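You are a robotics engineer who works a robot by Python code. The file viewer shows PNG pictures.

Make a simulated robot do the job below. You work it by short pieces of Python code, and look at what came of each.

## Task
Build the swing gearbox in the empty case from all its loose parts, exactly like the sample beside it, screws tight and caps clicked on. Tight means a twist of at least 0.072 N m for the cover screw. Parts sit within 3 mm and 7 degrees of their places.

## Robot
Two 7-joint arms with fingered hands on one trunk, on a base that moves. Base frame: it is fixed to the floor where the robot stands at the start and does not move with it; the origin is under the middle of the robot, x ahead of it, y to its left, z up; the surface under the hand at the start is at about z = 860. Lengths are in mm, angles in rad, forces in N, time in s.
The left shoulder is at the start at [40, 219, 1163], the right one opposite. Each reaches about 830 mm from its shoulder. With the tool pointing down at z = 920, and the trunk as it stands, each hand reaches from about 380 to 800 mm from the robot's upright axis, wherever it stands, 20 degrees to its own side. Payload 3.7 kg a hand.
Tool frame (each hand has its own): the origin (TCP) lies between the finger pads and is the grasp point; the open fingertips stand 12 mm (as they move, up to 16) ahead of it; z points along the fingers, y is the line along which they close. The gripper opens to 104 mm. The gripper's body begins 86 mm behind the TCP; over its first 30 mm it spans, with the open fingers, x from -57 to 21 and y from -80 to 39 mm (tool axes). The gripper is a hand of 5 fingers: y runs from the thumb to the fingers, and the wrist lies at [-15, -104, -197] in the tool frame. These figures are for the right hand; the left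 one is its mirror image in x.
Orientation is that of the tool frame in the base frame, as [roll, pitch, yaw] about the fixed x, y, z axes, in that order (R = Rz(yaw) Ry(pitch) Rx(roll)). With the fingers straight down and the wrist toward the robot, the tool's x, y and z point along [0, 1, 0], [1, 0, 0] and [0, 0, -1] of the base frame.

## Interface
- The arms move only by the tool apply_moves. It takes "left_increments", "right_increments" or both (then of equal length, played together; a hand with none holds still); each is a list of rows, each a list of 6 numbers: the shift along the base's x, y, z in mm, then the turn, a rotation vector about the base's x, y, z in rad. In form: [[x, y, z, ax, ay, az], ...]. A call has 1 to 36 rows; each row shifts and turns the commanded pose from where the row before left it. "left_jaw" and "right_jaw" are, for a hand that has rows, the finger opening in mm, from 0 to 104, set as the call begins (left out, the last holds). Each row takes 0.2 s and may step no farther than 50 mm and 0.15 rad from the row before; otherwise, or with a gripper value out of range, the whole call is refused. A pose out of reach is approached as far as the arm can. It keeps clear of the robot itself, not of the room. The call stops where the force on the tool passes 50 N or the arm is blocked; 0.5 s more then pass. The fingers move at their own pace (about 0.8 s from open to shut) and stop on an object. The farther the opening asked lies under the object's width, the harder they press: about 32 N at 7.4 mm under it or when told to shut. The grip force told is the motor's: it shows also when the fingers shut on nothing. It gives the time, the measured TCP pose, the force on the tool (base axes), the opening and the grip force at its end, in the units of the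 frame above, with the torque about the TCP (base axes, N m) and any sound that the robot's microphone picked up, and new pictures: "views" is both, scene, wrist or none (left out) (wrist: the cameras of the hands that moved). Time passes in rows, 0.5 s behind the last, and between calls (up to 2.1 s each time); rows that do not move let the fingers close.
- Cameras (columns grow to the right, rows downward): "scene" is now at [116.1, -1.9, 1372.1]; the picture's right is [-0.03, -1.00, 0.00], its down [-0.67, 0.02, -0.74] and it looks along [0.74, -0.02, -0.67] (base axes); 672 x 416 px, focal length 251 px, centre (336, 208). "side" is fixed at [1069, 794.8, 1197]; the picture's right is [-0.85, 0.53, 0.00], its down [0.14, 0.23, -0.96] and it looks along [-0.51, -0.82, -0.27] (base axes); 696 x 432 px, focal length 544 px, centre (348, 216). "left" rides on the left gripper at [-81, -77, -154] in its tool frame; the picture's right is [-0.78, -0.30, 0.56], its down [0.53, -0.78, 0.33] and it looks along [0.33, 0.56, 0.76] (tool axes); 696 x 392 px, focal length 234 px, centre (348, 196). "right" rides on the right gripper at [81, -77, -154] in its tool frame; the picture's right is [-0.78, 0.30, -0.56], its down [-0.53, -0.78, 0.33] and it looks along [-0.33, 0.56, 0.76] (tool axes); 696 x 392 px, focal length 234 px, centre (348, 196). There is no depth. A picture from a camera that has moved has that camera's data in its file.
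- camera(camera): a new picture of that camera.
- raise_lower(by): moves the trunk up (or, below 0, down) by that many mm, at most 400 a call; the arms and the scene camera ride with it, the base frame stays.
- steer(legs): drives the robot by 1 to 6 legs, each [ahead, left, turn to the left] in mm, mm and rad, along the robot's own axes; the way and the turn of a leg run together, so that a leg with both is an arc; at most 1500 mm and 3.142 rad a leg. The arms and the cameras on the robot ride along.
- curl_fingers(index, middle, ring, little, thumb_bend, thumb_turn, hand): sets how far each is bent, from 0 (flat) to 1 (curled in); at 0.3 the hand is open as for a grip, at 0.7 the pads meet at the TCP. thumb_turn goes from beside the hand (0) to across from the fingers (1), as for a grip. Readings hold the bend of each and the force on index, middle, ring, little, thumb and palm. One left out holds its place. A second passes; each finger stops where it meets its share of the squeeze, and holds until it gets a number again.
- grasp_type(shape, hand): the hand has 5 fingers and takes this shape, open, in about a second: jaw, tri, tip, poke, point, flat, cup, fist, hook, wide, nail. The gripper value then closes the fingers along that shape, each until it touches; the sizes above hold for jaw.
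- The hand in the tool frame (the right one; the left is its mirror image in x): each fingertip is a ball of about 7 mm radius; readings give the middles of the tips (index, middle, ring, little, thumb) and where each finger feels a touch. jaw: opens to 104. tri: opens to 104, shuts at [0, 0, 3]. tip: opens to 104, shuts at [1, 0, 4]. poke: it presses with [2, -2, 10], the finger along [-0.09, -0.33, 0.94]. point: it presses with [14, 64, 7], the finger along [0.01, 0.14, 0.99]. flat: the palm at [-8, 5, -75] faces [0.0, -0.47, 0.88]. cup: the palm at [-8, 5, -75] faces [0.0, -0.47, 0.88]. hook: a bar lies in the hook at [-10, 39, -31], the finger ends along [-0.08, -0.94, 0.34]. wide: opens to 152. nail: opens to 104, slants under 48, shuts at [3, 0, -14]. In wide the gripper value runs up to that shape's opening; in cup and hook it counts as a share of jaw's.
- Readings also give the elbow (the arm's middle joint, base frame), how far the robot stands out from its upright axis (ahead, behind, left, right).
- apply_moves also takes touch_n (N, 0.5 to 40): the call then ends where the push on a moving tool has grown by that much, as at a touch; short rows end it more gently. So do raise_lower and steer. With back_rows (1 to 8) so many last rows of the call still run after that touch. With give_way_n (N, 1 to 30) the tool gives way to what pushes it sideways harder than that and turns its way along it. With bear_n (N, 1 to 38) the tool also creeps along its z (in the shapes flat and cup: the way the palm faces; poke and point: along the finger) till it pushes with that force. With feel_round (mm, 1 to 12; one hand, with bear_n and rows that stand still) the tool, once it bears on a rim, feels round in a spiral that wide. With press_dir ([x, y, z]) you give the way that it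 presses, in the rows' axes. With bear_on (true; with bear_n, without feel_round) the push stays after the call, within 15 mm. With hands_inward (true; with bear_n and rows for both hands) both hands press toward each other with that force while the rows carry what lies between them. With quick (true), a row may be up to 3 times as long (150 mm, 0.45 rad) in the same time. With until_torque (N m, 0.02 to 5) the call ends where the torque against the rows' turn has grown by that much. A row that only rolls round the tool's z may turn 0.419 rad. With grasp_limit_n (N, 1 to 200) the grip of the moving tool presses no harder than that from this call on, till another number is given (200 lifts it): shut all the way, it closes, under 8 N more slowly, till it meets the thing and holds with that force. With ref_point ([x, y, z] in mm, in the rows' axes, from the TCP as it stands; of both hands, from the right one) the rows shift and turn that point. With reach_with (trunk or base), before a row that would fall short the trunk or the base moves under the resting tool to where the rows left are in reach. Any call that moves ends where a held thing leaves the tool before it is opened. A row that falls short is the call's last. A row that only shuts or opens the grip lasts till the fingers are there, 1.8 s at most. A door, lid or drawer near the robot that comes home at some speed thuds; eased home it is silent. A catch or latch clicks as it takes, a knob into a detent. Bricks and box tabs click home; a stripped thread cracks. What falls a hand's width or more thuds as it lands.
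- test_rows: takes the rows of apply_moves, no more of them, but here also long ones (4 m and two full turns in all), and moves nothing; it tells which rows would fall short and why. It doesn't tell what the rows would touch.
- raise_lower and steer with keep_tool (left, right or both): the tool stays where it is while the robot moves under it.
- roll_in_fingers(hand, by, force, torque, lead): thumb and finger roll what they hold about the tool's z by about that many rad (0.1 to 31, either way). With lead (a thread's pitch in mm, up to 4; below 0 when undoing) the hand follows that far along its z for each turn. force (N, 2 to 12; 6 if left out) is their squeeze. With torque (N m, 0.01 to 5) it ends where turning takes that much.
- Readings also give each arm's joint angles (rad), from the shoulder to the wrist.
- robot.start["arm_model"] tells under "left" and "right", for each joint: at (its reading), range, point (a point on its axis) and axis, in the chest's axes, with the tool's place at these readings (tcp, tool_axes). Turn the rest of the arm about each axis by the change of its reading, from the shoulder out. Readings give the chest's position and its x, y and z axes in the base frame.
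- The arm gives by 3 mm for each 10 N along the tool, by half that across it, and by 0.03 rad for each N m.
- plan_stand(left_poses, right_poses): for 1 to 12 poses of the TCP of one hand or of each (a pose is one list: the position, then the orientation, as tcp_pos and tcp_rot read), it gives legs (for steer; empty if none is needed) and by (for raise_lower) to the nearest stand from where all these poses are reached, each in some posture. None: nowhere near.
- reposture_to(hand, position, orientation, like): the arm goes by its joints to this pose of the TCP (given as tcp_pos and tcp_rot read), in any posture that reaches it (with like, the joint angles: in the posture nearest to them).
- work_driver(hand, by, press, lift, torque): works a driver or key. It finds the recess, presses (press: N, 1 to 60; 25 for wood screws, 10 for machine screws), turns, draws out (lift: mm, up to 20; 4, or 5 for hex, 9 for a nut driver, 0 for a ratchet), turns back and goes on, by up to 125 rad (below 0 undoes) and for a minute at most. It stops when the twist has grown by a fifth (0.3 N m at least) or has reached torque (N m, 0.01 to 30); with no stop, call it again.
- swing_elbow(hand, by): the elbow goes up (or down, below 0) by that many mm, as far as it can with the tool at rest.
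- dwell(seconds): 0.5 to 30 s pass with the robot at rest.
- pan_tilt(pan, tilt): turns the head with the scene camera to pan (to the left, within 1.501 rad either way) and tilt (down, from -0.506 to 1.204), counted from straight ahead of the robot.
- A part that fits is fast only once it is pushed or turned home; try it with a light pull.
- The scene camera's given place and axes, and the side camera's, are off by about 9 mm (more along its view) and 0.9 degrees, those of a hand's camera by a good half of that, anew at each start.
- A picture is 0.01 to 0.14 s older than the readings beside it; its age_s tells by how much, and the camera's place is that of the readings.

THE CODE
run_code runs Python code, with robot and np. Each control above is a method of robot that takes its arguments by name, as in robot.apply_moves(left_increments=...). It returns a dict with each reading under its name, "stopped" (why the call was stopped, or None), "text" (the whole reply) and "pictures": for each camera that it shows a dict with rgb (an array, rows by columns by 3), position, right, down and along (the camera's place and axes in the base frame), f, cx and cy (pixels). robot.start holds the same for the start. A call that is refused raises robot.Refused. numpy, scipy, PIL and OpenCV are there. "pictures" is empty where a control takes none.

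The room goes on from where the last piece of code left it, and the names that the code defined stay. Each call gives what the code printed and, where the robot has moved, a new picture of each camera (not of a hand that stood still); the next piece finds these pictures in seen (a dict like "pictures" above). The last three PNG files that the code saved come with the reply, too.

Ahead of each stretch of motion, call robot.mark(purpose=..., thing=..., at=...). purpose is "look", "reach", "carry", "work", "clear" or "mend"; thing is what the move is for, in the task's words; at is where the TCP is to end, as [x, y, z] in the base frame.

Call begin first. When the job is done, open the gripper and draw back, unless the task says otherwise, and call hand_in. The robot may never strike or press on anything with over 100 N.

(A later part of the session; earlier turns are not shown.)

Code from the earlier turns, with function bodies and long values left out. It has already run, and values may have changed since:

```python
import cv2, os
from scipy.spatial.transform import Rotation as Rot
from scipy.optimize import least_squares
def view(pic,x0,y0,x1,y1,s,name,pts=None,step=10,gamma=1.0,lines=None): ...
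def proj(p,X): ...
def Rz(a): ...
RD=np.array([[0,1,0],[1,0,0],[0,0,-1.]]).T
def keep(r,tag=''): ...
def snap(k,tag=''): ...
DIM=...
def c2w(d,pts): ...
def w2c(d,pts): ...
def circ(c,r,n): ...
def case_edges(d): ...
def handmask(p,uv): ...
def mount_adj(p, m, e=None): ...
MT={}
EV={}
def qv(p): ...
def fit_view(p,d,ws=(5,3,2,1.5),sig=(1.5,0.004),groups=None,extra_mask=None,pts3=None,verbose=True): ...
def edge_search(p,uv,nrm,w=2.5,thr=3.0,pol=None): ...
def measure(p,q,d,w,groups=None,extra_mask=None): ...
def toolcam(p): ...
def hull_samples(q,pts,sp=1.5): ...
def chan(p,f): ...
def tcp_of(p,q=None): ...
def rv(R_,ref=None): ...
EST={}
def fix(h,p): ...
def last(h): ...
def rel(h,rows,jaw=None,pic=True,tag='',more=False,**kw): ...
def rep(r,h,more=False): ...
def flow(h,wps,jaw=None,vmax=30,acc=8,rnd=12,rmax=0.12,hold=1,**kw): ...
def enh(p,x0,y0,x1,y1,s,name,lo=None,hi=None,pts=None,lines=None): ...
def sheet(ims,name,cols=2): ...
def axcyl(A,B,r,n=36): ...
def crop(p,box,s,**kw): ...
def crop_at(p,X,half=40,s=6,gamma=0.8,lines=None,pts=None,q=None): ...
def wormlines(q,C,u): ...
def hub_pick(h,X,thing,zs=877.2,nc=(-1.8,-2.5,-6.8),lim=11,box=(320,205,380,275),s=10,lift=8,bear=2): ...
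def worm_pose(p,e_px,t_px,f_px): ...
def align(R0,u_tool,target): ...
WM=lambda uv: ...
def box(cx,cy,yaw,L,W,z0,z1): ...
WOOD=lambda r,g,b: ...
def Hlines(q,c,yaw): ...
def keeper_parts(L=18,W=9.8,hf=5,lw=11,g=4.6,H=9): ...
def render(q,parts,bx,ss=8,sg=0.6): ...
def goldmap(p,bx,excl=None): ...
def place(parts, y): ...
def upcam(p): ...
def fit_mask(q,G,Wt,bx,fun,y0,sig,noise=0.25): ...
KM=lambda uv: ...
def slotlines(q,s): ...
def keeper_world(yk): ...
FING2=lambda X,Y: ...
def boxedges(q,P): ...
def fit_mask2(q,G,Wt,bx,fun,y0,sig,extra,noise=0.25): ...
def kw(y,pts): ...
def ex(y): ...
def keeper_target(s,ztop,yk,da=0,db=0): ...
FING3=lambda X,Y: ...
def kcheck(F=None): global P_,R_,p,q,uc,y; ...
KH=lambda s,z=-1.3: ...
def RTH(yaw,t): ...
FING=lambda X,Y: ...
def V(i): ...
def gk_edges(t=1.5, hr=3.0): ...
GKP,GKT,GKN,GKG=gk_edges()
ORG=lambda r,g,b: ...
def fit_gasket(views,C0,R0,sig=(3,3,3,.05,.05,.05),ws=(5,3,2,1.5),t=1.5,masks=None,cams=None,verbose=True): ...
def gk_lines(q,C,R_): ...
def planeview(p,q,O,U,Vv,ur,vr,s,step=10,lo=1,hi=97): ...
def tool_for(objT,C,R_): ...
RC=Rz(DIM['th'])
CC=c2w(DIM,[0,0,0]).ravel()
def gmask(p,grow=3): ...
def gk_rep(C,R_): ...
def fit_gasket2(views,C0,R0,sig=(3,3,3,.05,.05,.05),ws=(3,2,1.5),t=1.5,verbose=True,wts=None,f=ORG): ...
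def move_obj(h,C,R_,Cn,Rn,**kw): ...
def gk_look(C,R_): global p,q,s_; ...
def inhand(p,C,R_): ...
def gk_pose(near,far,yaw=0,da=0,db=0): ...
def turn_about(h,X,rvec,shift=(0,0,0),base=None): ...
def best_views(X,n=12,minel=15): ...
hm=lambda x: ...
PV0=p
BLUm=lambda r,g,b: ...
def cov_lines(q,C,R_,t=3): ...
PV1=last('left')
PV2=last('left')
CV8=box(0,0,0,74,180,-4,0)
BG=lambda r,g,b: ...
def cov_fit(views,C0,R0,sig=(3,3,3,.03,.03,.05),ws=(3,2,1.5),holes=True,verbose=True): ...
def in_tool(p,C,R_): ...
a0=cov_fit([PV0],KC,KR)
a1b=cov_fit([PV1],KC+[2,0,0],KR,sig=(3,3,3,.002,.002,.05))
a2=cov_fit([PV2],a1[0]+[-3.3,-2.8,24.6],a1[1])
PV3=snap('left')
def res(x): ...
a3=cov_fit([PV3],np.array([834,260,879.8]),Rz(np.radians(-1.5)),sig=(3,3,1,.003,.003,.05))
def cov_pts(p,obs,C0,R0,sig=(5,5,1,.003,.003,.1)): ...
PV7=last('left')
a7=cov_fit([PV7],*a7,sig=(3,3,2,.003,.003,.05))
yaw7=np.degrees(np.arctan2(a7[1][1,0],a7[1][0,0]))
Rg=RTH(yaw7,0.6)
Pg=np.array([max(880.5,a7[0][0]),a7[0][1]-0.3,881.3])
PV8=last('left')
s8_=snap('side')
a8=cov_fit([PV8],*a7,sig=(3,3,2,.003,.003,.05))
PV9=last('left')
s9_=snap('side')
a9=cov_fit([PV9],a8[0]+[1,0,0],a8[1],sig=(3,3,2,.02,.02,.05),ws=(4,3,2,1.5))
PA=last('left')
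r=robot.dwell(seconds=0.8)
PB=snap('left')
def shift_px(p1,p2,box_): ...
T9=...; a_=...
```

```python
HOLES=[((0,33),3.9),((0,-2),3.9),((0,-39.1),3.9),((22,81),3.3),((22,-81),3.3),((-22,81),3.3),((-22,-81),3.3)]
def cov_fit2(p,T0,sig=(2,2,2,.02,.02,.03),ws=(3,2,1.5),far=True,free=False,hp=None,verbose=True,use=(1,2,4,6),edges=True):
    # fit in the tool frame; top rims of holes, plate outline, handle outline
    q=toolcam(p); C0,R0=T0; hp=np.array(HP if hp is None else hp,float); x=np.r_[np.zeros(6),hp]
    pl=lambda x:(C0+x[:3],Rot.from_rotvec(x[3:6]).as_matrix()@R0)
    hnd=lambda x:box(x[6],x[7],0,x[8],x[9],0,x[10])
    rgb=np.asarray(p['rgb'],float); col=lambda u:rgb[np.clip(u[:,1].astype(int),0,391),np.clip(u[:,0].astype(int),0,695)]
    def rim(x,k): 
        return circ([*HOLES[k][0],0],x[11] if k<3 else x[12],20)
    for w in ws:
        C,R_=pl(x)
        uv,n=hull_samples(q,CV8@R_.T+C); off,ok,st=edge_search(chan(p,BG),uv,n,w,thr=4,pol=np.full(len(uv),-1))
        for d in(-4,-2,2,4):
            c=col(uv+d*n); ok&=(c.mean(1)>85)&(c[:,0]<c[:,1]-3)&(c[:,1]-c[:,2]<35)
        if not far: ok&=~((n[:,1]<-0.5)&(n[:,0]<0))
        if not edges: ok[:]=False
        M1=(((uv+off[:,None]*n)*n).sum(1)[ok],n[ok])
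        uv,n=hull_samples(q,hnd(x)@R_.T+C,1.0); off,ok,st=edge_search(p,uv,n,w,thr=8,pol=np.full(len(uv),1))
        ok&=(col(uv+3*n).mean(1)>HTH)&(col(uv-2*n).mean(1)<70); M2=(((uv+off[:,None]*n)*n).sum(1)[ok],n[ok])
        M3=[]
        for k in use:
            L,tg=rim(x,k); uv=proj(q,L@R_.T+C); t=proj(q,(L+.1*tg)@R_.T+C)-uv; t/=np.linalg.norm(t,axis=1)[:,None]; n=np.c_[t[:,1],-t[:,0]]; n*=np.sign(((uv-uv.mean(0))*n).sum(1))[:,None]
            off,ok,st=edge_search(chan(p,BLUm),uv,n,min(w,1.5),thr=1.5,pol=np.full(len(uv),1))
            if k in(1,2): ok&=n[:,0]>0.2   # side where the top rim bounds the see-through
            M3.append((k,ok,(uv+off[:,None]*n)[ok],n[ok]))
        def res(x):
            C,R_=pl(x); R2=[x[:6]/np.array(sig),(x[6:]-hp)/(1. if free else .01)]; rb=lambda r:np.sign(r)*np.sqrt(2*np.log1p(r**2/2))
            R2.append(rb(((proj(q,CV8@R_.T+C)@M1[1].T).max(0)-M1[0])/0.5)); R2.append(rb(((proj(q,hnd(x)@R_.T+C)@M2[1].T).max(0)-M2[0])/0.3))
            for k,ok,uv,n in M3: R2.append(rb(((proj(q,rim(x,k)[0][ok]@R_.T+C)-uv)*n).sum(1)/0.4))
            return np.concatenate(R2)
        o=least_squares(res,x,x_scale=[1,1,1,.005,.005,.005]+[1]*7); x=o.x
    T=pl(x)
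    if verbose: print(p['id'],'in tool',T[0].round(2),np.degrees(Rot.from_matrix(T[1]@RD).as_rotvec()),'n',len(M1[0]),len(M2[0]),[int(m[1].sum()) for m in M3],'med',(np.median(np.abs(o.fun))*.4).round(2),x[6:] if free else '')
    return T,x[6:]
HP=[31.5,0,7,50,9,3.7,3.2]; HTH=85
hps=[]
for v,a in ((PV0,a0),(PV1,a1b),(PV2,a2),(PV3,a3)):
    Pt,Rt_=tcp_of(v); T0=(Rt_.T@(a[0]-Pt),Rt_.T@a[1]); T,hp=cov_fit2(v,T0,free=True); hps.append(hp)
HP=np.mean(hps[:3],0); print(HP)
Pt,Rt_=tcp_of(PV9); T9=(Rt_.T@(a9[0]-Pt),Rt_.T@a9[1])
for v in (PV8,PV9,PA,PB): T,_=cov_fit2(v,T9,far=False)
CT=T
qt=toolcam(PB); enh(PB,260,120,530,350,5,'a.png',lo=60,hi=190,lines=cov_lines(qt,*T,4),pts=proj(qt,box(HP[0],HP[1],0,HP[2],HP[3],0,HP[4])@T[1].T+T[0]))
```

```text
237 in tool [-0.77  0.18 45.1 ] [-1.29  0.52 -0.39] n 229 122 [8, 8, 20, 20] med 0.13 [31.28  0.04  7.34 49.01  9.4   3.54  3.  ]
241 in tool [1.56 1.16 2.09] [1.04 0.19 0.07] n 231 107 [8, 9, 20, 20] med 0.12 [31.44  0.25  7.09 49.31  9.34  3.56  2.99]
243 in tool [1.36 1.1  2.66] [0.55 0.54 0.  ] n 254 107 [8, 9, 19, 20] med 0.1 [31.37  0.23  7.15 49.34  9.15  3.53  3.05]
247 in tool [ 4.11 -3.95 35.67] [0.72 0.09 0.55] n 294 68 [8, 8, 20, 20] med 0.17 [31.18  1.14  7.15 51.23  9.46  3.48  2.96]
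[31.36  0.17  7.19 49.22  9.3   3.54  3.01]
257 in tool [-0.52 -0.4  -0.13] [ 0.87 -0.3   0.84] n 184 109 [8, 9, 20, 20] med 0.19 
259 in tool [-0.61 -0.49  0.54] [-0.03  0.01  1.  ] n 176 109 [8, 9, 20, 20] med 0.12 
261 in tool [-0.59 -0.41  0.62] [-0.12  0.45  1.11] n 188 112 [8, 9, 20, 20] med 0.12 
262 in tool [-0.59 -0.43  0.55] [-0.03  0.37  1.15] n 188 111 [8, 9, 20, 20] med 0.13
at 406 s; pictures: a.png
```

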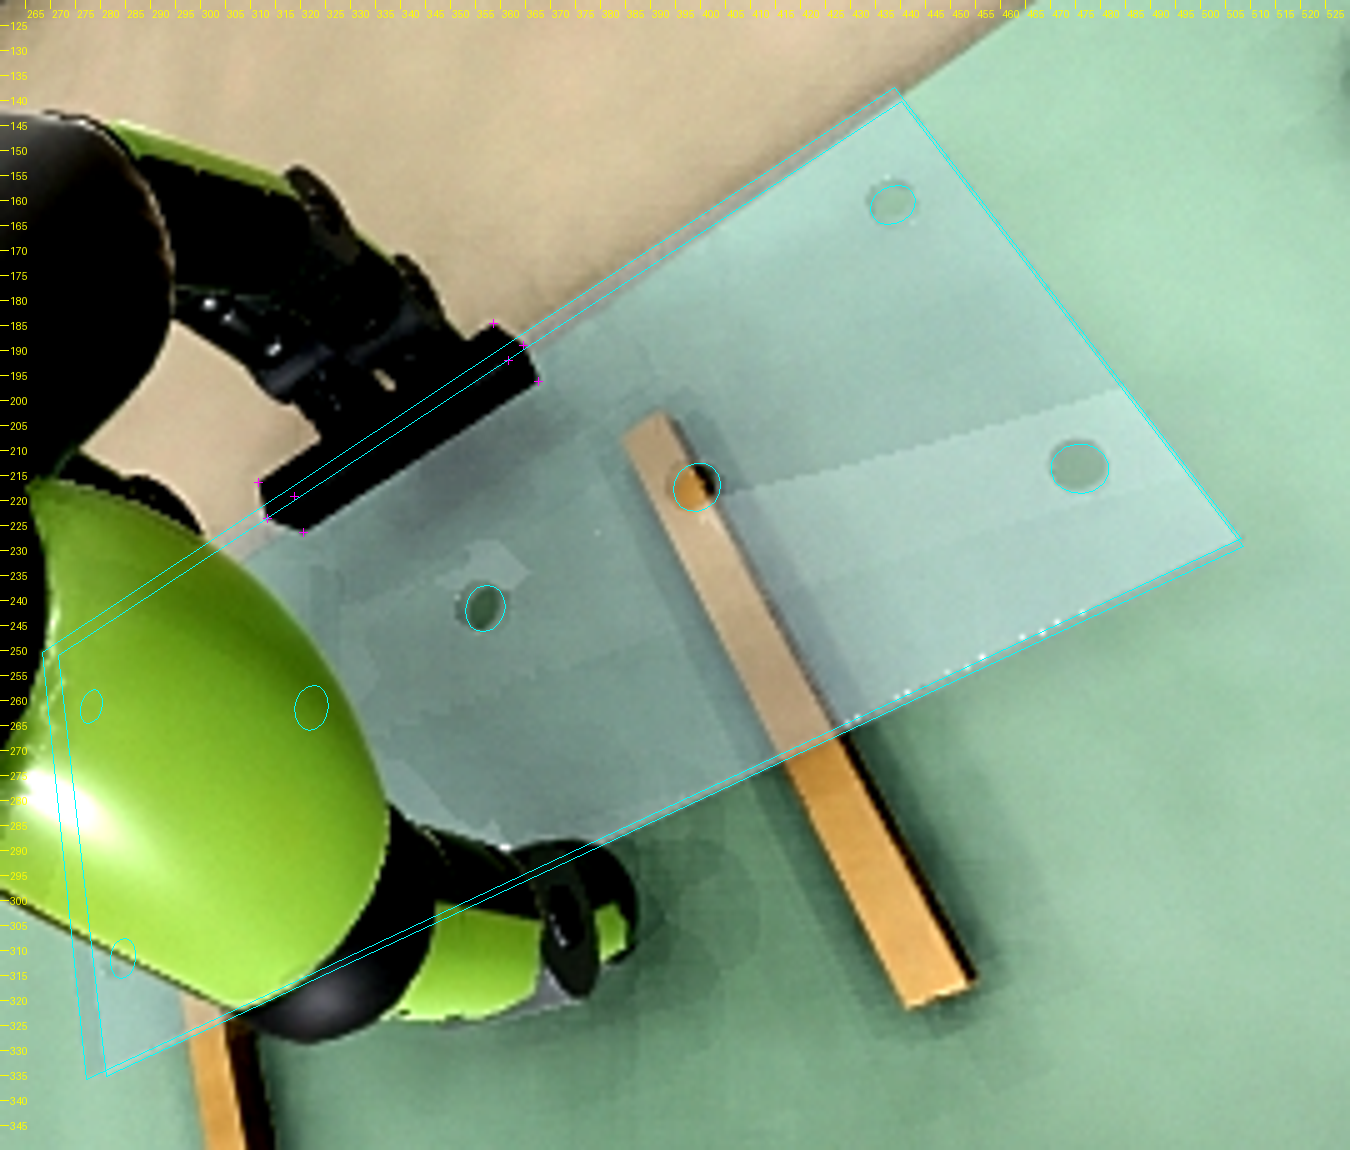

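```python
EST['left']=tcp_of(PB)
Ph,Rh=tool_for(CT,CC+[0,0,15.5+3+4],RC); print(Ph,rv(Rh))
wps=[(np.array([850,240,912.]),None),(np.array([720,135,936.]),Rh),(Ph+[12,12,13],Rh),(Ph+[0,0,8],Rh),(Ph,Rh)]
robot.mark(purpose='carry',thing='cover',at=Ph.round().tolist())
r=flow('left',wps,vmax=28,acc=5,rmax=0.1,rnd=12,tag='cover over shafts'); rep(r,'left',True)
p=last('left'); s_=snap('side')
view(p,250,110,550,370,4.5,'a.png'); view(s_,280,190,420,290,9,'b.png')
```

```text
[601.38  27.68 924.04] [-0.37  0.    9.19]
rows 20
left t 411.5 stop None tcp [600.2  29.  923.7] rot [-0.59  0.16  9.06] F [0.7, 0.2, -0.8] M [-0.04, 0.0, 0.01] gap 67.7 grip 10.9 ff [5.8, 5.2, 0.0, 0.0, 10.8, 0.1] tips [-9.2, 40.1, 4.0] [2.1, -42.9, 2.8]
  extra {'left_touch': [[-9.1, 36.1, 4.4], [7.8, 35.9, 3.5], None, None, [1.8, -38.1, 2.6]]}
   est [600.61  28.09 924.38] [-0.52  0.1   9.16] cmd [601.38  27.68 924.04]
left t 411.5 stop None tcp [600.2  29.  923.7] rot [-0.59  0.16  9.06] F [0.7, 0.2, -0.8] M [-0.04, 0.0, 0.01] gap 67.7 grip 10.9 ff [5.8, 5.2, 0.0, 0.0, 10.8, 0.1] tips [-9.2, 40.1, 4.0] [2.1, -42.9, 2.8]
  tips [[-9.2, 40.1, 4.0], [8.0, 40.9, 3.3], [25.1, -4.2, -64.8], [37.2, -5.4, -71.6], [2.1, -42.9, 2.8]] q [1.504, 1.077, -1.421, 2.131, 0.948, -1.737, 1.651]
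  extra {'left_touch': [[-9.1, 36.1, 4.4], [7.8, 35.9, 3.5], None, None, [1.8, -38.1, 2.6]]}
at 412 s; pictures: scene, left, side, a.png, b.png
```

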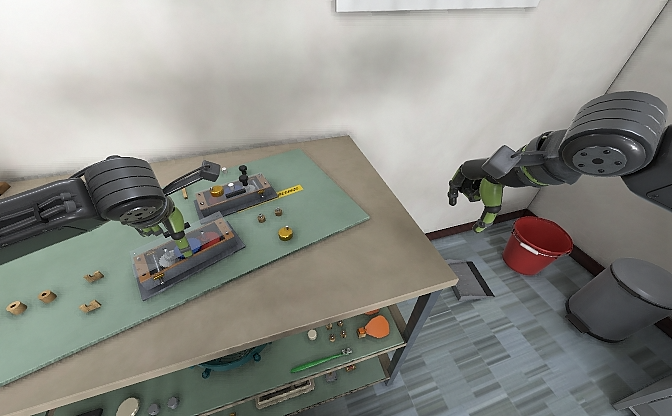

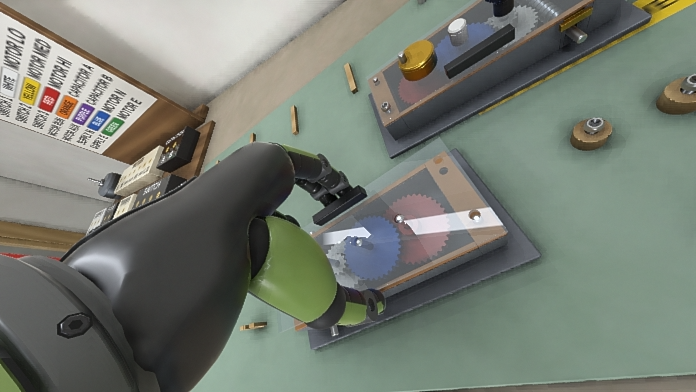

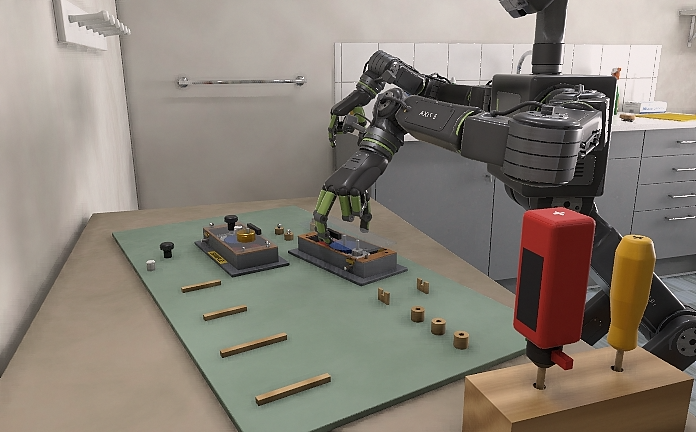

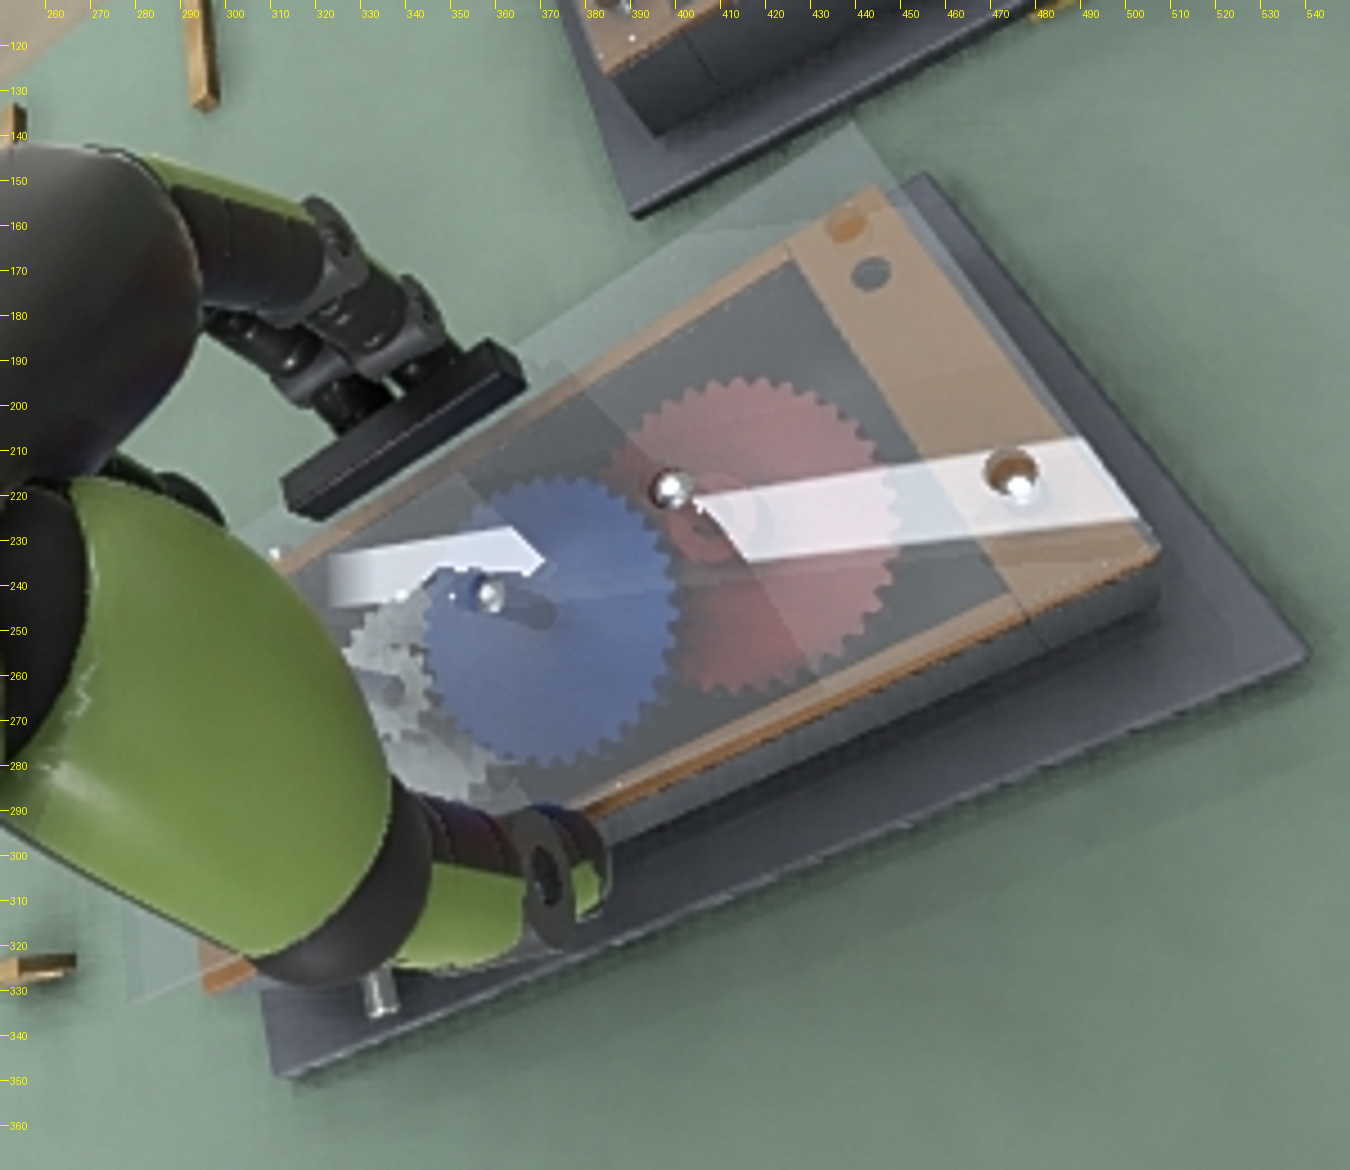

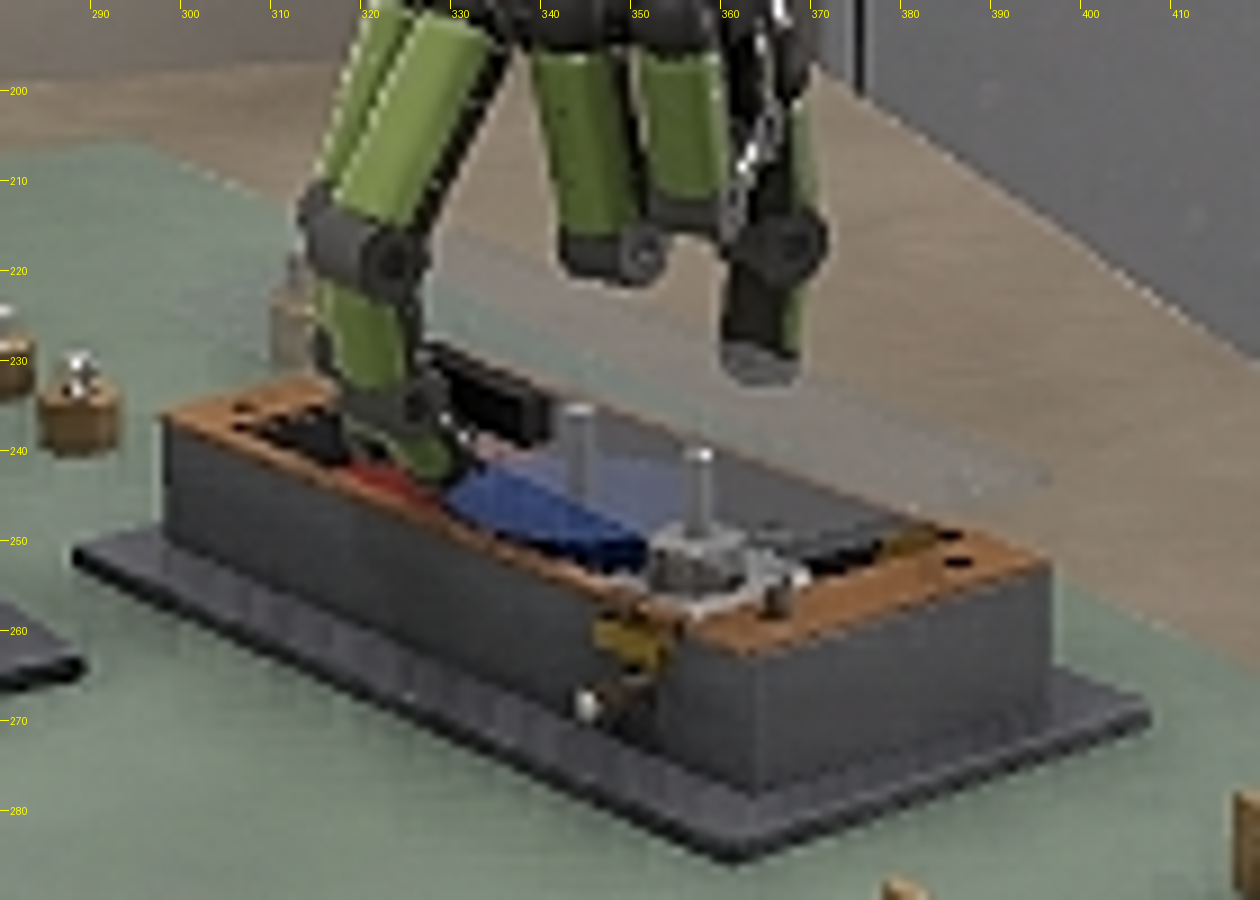

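```python
def cov_state(p,T0,**kw):
    fit_view(p,DIM,groups=['base','vert'],sig=(0.8,0.0015)); fix('left',p)
    T,_=cov_fit2(p,T0,**kw); Pt,Rt_=EST['left']; C,R_=Pt+Rt_@T[0],Rt_@T[1]
    for h_ in ([0,33],[0,-2],[0,-39.1],[22,81],[-22,-81]): print('  hole',h_,(w2c(DIM,C+R_@[h_[0],h_[1],-4]).ravel()-[h_[0],h_[1],0]).round(2))
    print('  rel rot',np.degrees(Rot.from_matrix(RC.T@R_).as_rotvec()))
    return T,C,R_
def cov_show(p,C,R_):
    q=qv(p); L=cov_lines(q,C,R_,0)
    view(p,260,120,550,360,5,'a.png',lines=L,pts=np.vstack([proj(q,box(HP[0],HP[1],0,HP[2],HP[3],0,HP[4])@R_.T+C),proj(q,c2w(DIM,case_edges(DIM)[0][np.isin(case_edges(DIM)[2],['base','vert'])]))]))
    ims=[]
    for lines in (True,False):
        for X,r_ in (([0,-2,15.5],3),([0,-39.1,15.5],3),([-22,-81,8.5],2.5),([22,-81,1.7],3)):
            Ls=L[2:]+[proj(q,c2w(DIM,np.vstack([circ(X,r_,16)[0]]*2)[:17]))]
            ims.append(crop_at(p,c2w(DIM,X),13,15,lines=Ls if lines else None))
    sheet(ims,'b.png',4)
HTH=75
T,KC1,KR1=cov_state(p,CT,ws=(4,3,2,1.5),use=(1,2,4,6)); cov_show(p,KC1,KR1)
```

```text
view 263 left n 47 med 0.25 e [ 0.26 -0.43 -1.24] [-0.06  0.18 -4.03]
fix left [600.54  27.05 924.25] [-0.65  0.19  9.  ]
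263 in tool [-0.02 -0.18  1.22] [-0.47 -1.11  2.19] n 86 110 [5, 4, 20, 18] med 0.12 
  hole [0, 33] [ 0.04 -0.08 17.04]
  hole [0, -2] [-0.72 -0.06 18.11]
  hole [0, -39.1] [-1.52 -0.03 19.23]
  hole [22, 81] [ 1.07 -0.59 15.69]
  hole [-22, -81] [-2.42  0.47 20.4 ]
  rel rot [-1.75 -0.26 -1.24]
at 412 s; pictures: a.png, b.png
```

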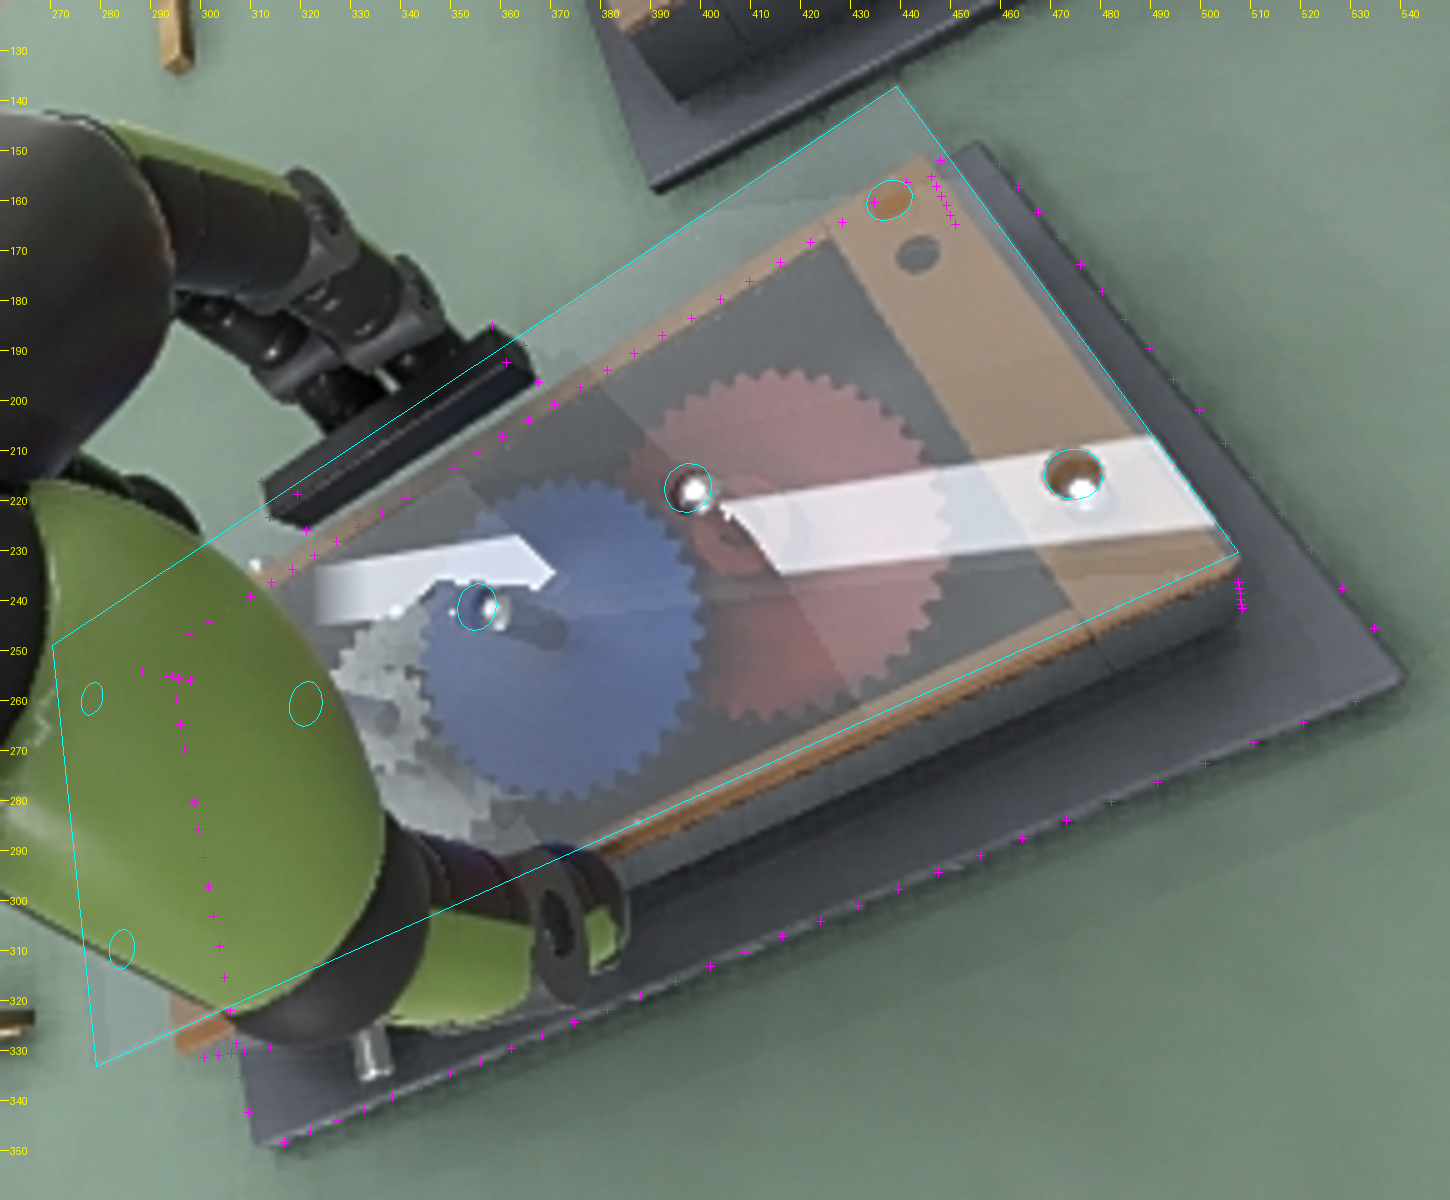

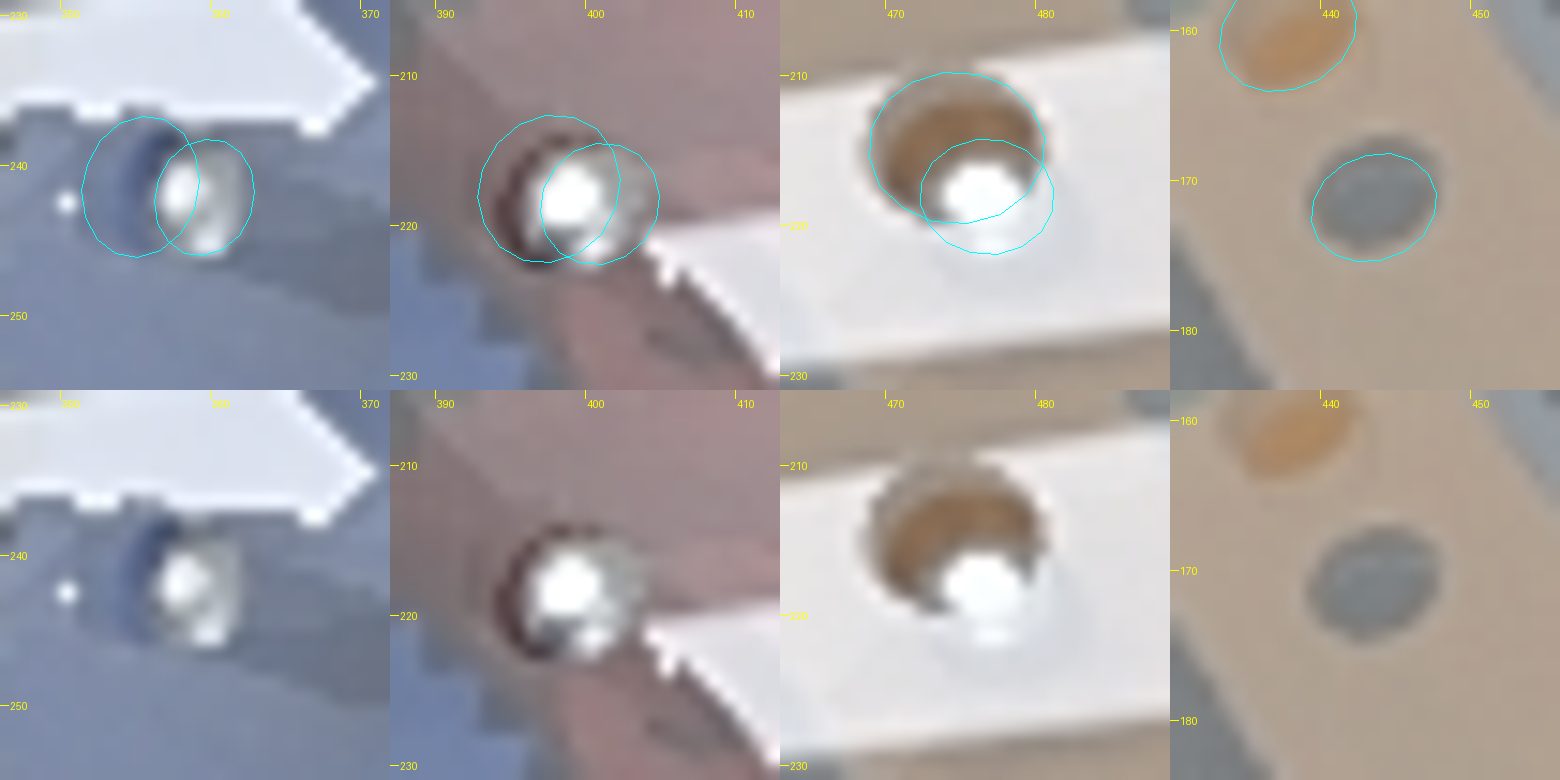

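```python
GTOP=CC+[0,0,1.7]
def fit_view_g(p,ws=(3,2,1.5),sig=(1.0,0.003),verbose=True,gmask_=None):
    e=EV.get(p['id'],np.zeros(6)).copy(); pts=c2w(DIM,case_edges(DIM)[0]); im=chan(p,ORG); rgb=np.asarray(p['rgb'],float)
    col=lambda u:rgb[np.clip(u[:,1].astype(int),0,391),np.clip(u[:,0].astype(int),0,695)]
    for w in ws:
        q=mount_adj(p,MT[p['cam']],e); I,uv1,n1=measure(p,q,DIM,w,['base','vert'],None); keep_=np.array([col(uv1[k:k+1]+3*n1[k:k+1])[0,1]-col(uv1[k:k+1]-3*n1[k:k+1])[0,1] for k in range(len(I))]); 
        cam=(q['position']-GTOP)@RC; face=((cam-GKP)*GKN).sum(1)>0
        L=GKP-np.outer(face,[0,0,1.0]); W=L@RC.T+GTOP; uv=proj(q,W); tg=proj(q,W+0.2*GKT@RC.T)-uv; tg/=np.linalg.norm(tg,axis=1)[:,None]
        n=np.c_[-tg[:,1],tg[:,0]]; o=proj(q,W+0.2*GKN@RC.T)-uv; n*=np.sign((n*o).sum(1))[:,None]
        off,ok,st=edge_search(im,uv,n,w,thr=6,pol=np.full(len(uv),-1)); ok&=~handmask(p,uv)&(uv[:,0]>4)&(uv[:,0]<692)&(uv[:,1]>4)&(uv[:,1]<388)
        c=col(uv+3*n); ok&=(c[:,0]-c[:,2]<15)&(c.mean(1)<190); c=col(uv-1.5*n); ok&=(c[:,0]-c[:,2]>20)
        if gmask_ is not None: ok&=~gmask_(uv,L)
        W2,uv2,n2=W[ok],(uv+off[:,None]*n)[ok],n[ok]
        def res(x):
            q=mount_adj(p,MT[p['cam']],x[:6]); r=np.r_[((proj(q,pts[I])-uv1)*n1).sum(1),((proj(q,W2)-uv2)*n2).sum(1)+x[6]]/0.4
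            return np.r_[np.sign(r)*np.sqrt(2*np.log1p(r**2/2)),x[:3]/sig[0],x[3:6]/sig[1],x[6]/0.3]
        o=least_squares(res,np.r_[e,0],x_scale=[1,1,1,.003,.003,.003,.2]); e=o.x[:6]
    EV[p['id']]=e
    if verbose: print('view',p['id'],'n',len(I),len(W2),'med',(np.median(np.abs(o.fun))*.4).round(2),e[:3],e[3:]*1000,o.x[6].round(2))
def cov_state(p,T0,**kw):
    fit_view(p,DIM,groups=['base','vert'],sig=(0.8,0.0015),verbose=False); fit_view_g(p); fix('left',p)
    T,_=cov_fit2(p,T0,**kw); Pt,Rt_=EST['left']; C,R_=Pt+Rt_@T[0],Rt_@T[1]
    for h_ in ([0,33],[0,-2],[0,-39.1],[22,81],[-22,-81]): print('  hole',h_,(w2c(DIM,C+R_@[h_[0],h_[1],-4]).ravel()-[h_[0],h_[1],0]).round(2))
    print('  rel rot',np.degrees(Rot.from_matrix(RC.T@R_).as_rotvec()))
    return T,C,R_
T,KC1,KR1=cov_state(p,T,use=(1,2,4,6)); cov_show(p,KC1,KR1)
```

```text
view 263 n 46 124 med 0.21 [ 0.23 -0.08 -1.77] [-2.02  1.26 -1.63] 0.14
fix left [600.15  27.25 923.5 ] [-0.76  0.26  9.13]
263 in tool [-0.02 -0.33  0.7 ] [ 0.23 -1.4   2.35] n 87 109 [5, 4, 20, 18] med 0.1 
  hole [0, 33] [-0.51  0.14 16.58]
  hole [0, -2] [-1.27  0.17 17.89]
  hole [0, -39.1] [-2.08  0.21 19.27]
  hole [22, 81] [ 0.52 -0.39 14.59]
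  hole [-22, -81] [-2.98  0.73 21.03]
  rel rot [-2.14  0.52 -1.25]
at 412 s; pictures: a.png, b.png
```

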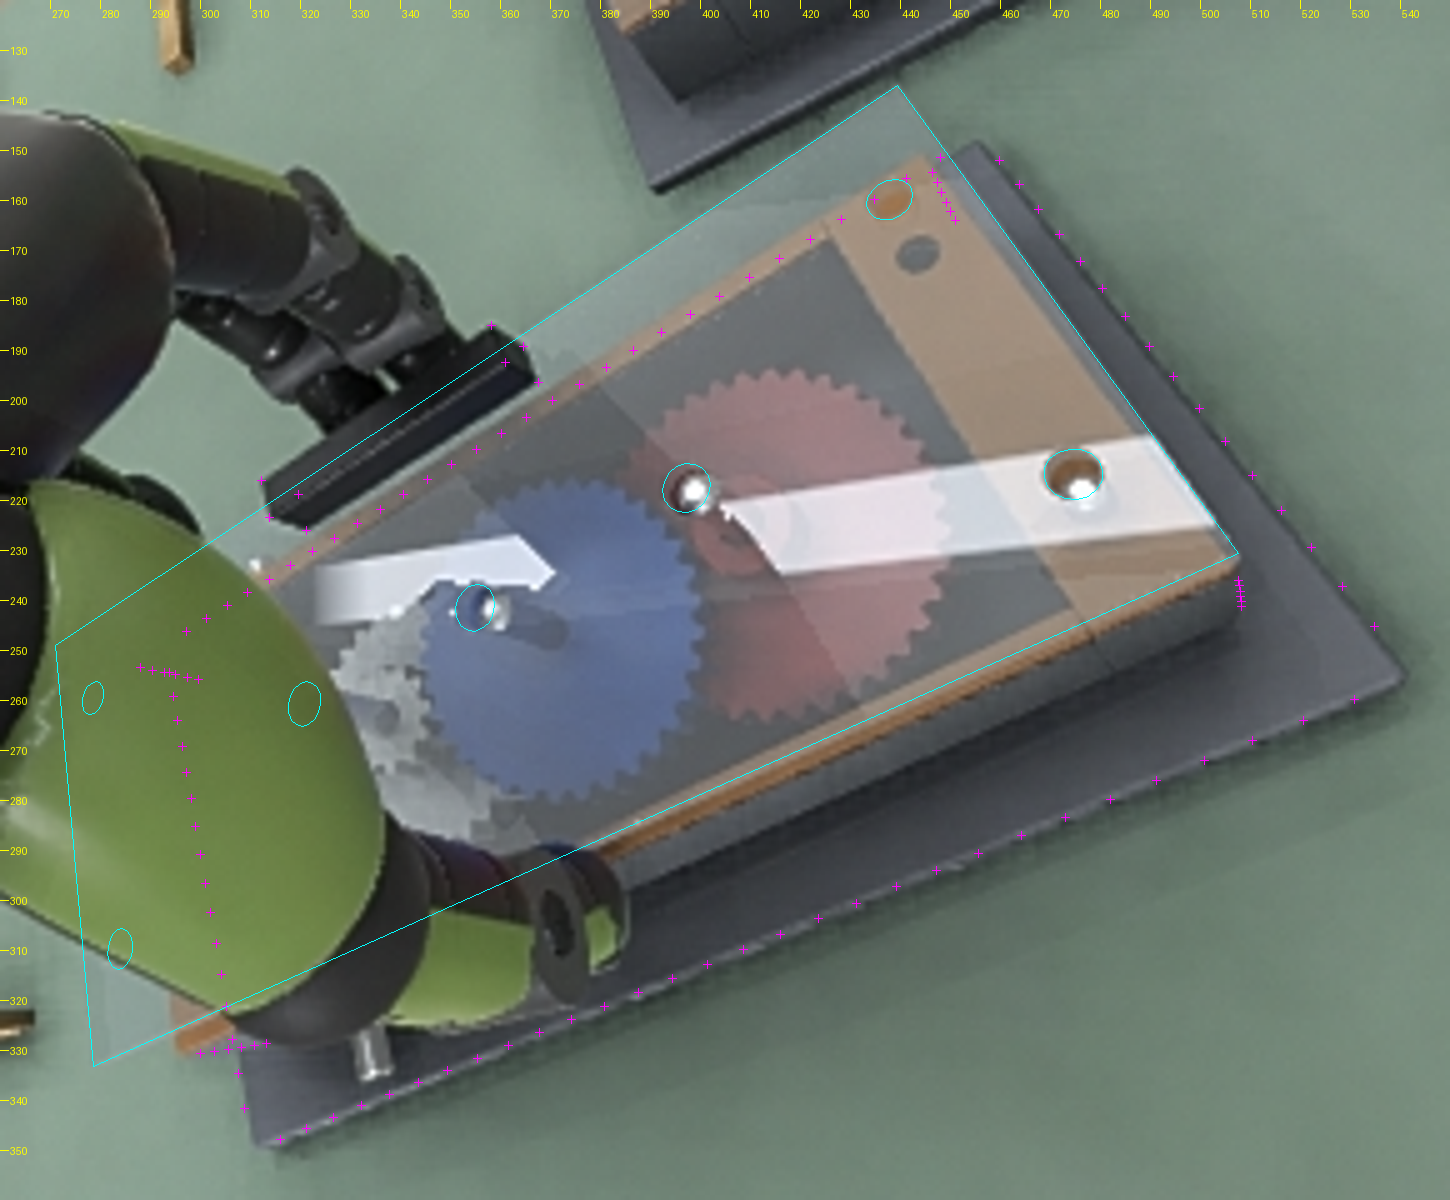

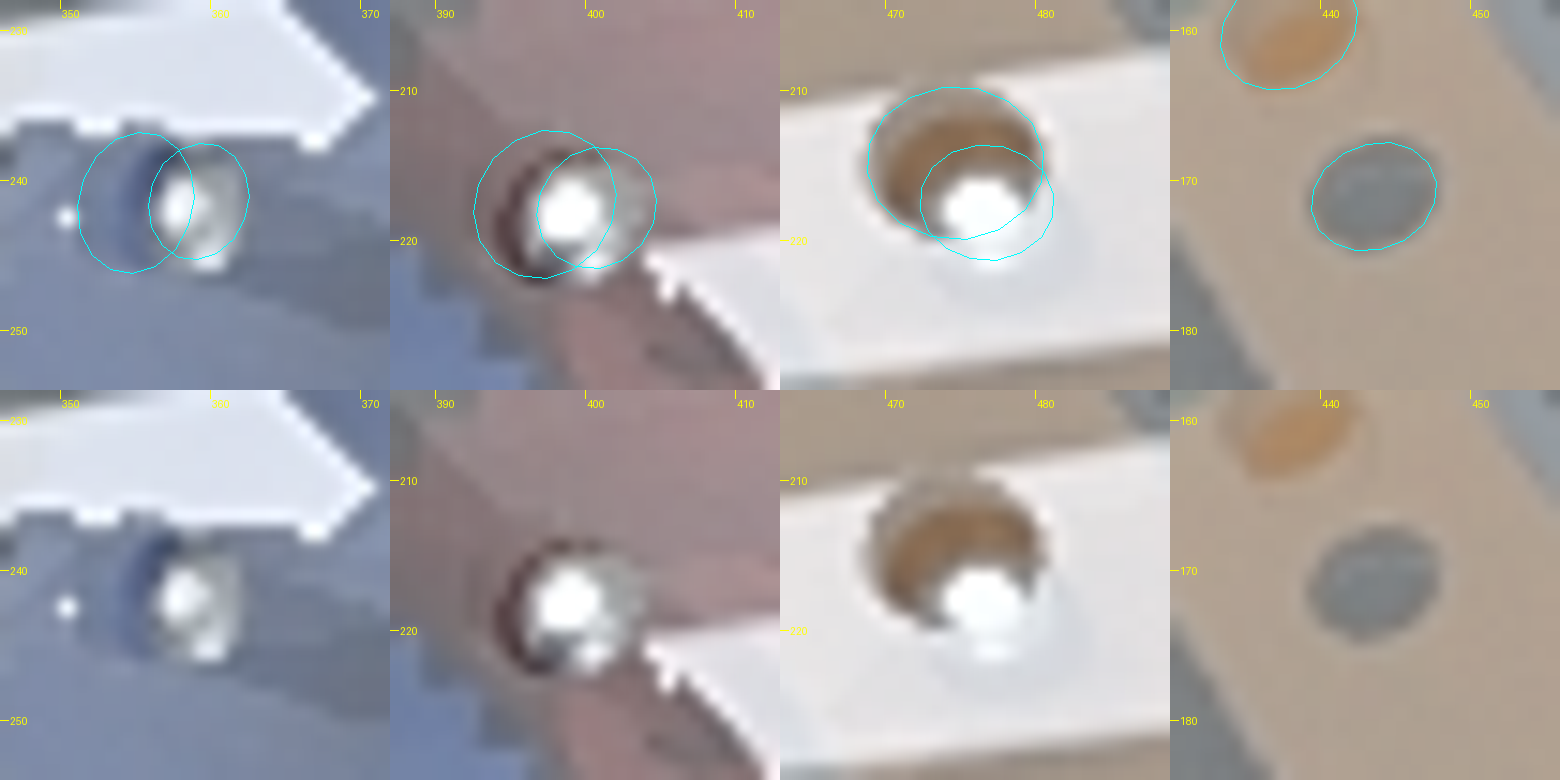

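```python
Cm=c2w(DIM,[-1.05,0.05,22.0]).ravel(); Rm=RC@Rot.from_rotvec(np.radians([-1.95,0.15,-1.25])).as_matrix()
w=move_obj('left',Cm,Rm,CC+[0,0,21.2],RC)
r=flow('left',[w],vmax=4,acc=2,rmax=0.03,rnd=1,hold=0,tag='cover centred',more=True)
p=last('left'); T,KC2,KR2=cov_state(p,T,use=(1,2,4,6)); cov_show(p,KC2,KR2)
```

```text
d [ 1.04  0.08 -0.79] [1.95 0.12 1.25]
rows 3
left t 412.3 stop None tcp [601.3  28.3 923.2] rot [1.44 0.03 9.92] F [0.4, -0.1, -0.6] M [0.01, 0.02, -0.02] gap 67.9 grip 11.0 ff [6.3, 4.9, 0.0, 0.0, 11.3, 0.0] tips [-9.2, 40.1, 4.0] [-0.3, -42.6, 3.4]
  tips [[-9.2, 40.1, 4.0], [9.1, 40.7, 4.3], [25.1, -4.2, -64.8], [37.2, -5.4, -71.6], [-0.3, -42.6, 3.4]] q [1.51, 1.049, -1.429, 2.115, 0.944, -1.777, 1.651]
  extra {'left_touch': [[-8.8, 36.4, 3.8], [9.5, 36.4, 3.8], None, None, [-0.1, -38.0, 3.0]]}
   est [601.34  27.69 923.2 ] [ 1.35  0.11 10.16] cmd [601.19  27.33 922.71]
view 265 n 50 124 med 0.21 [-0.37  0.68 -1.26] [-1.83  3.25 -4.68] -0.18
fix left [601.16  27.69 922.25] [1.38 0.22 9.82]
265 in tool [-0.18 -0.02  2.84] [-3.52 -0.47  2.03] n 62 109 [3, 5, 14, 5] med 0.33 
  hole [0, 33] [ 0.57  0.59 14.98]
  hole [0, -2] [ 0.41  0.6  14.39]
  hole [0, -39.1] [ 0.24  0.61 13.75]
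  hole [22, 81] [ 0.76  0.46 17.1 ]
  hole [-22, -81] [ 0.08  0.74 11.74]
  rel rot [ 0.97 -3.38 -0.3 ]
at 412 s; pictures: scene, side, a.png, b.png
```

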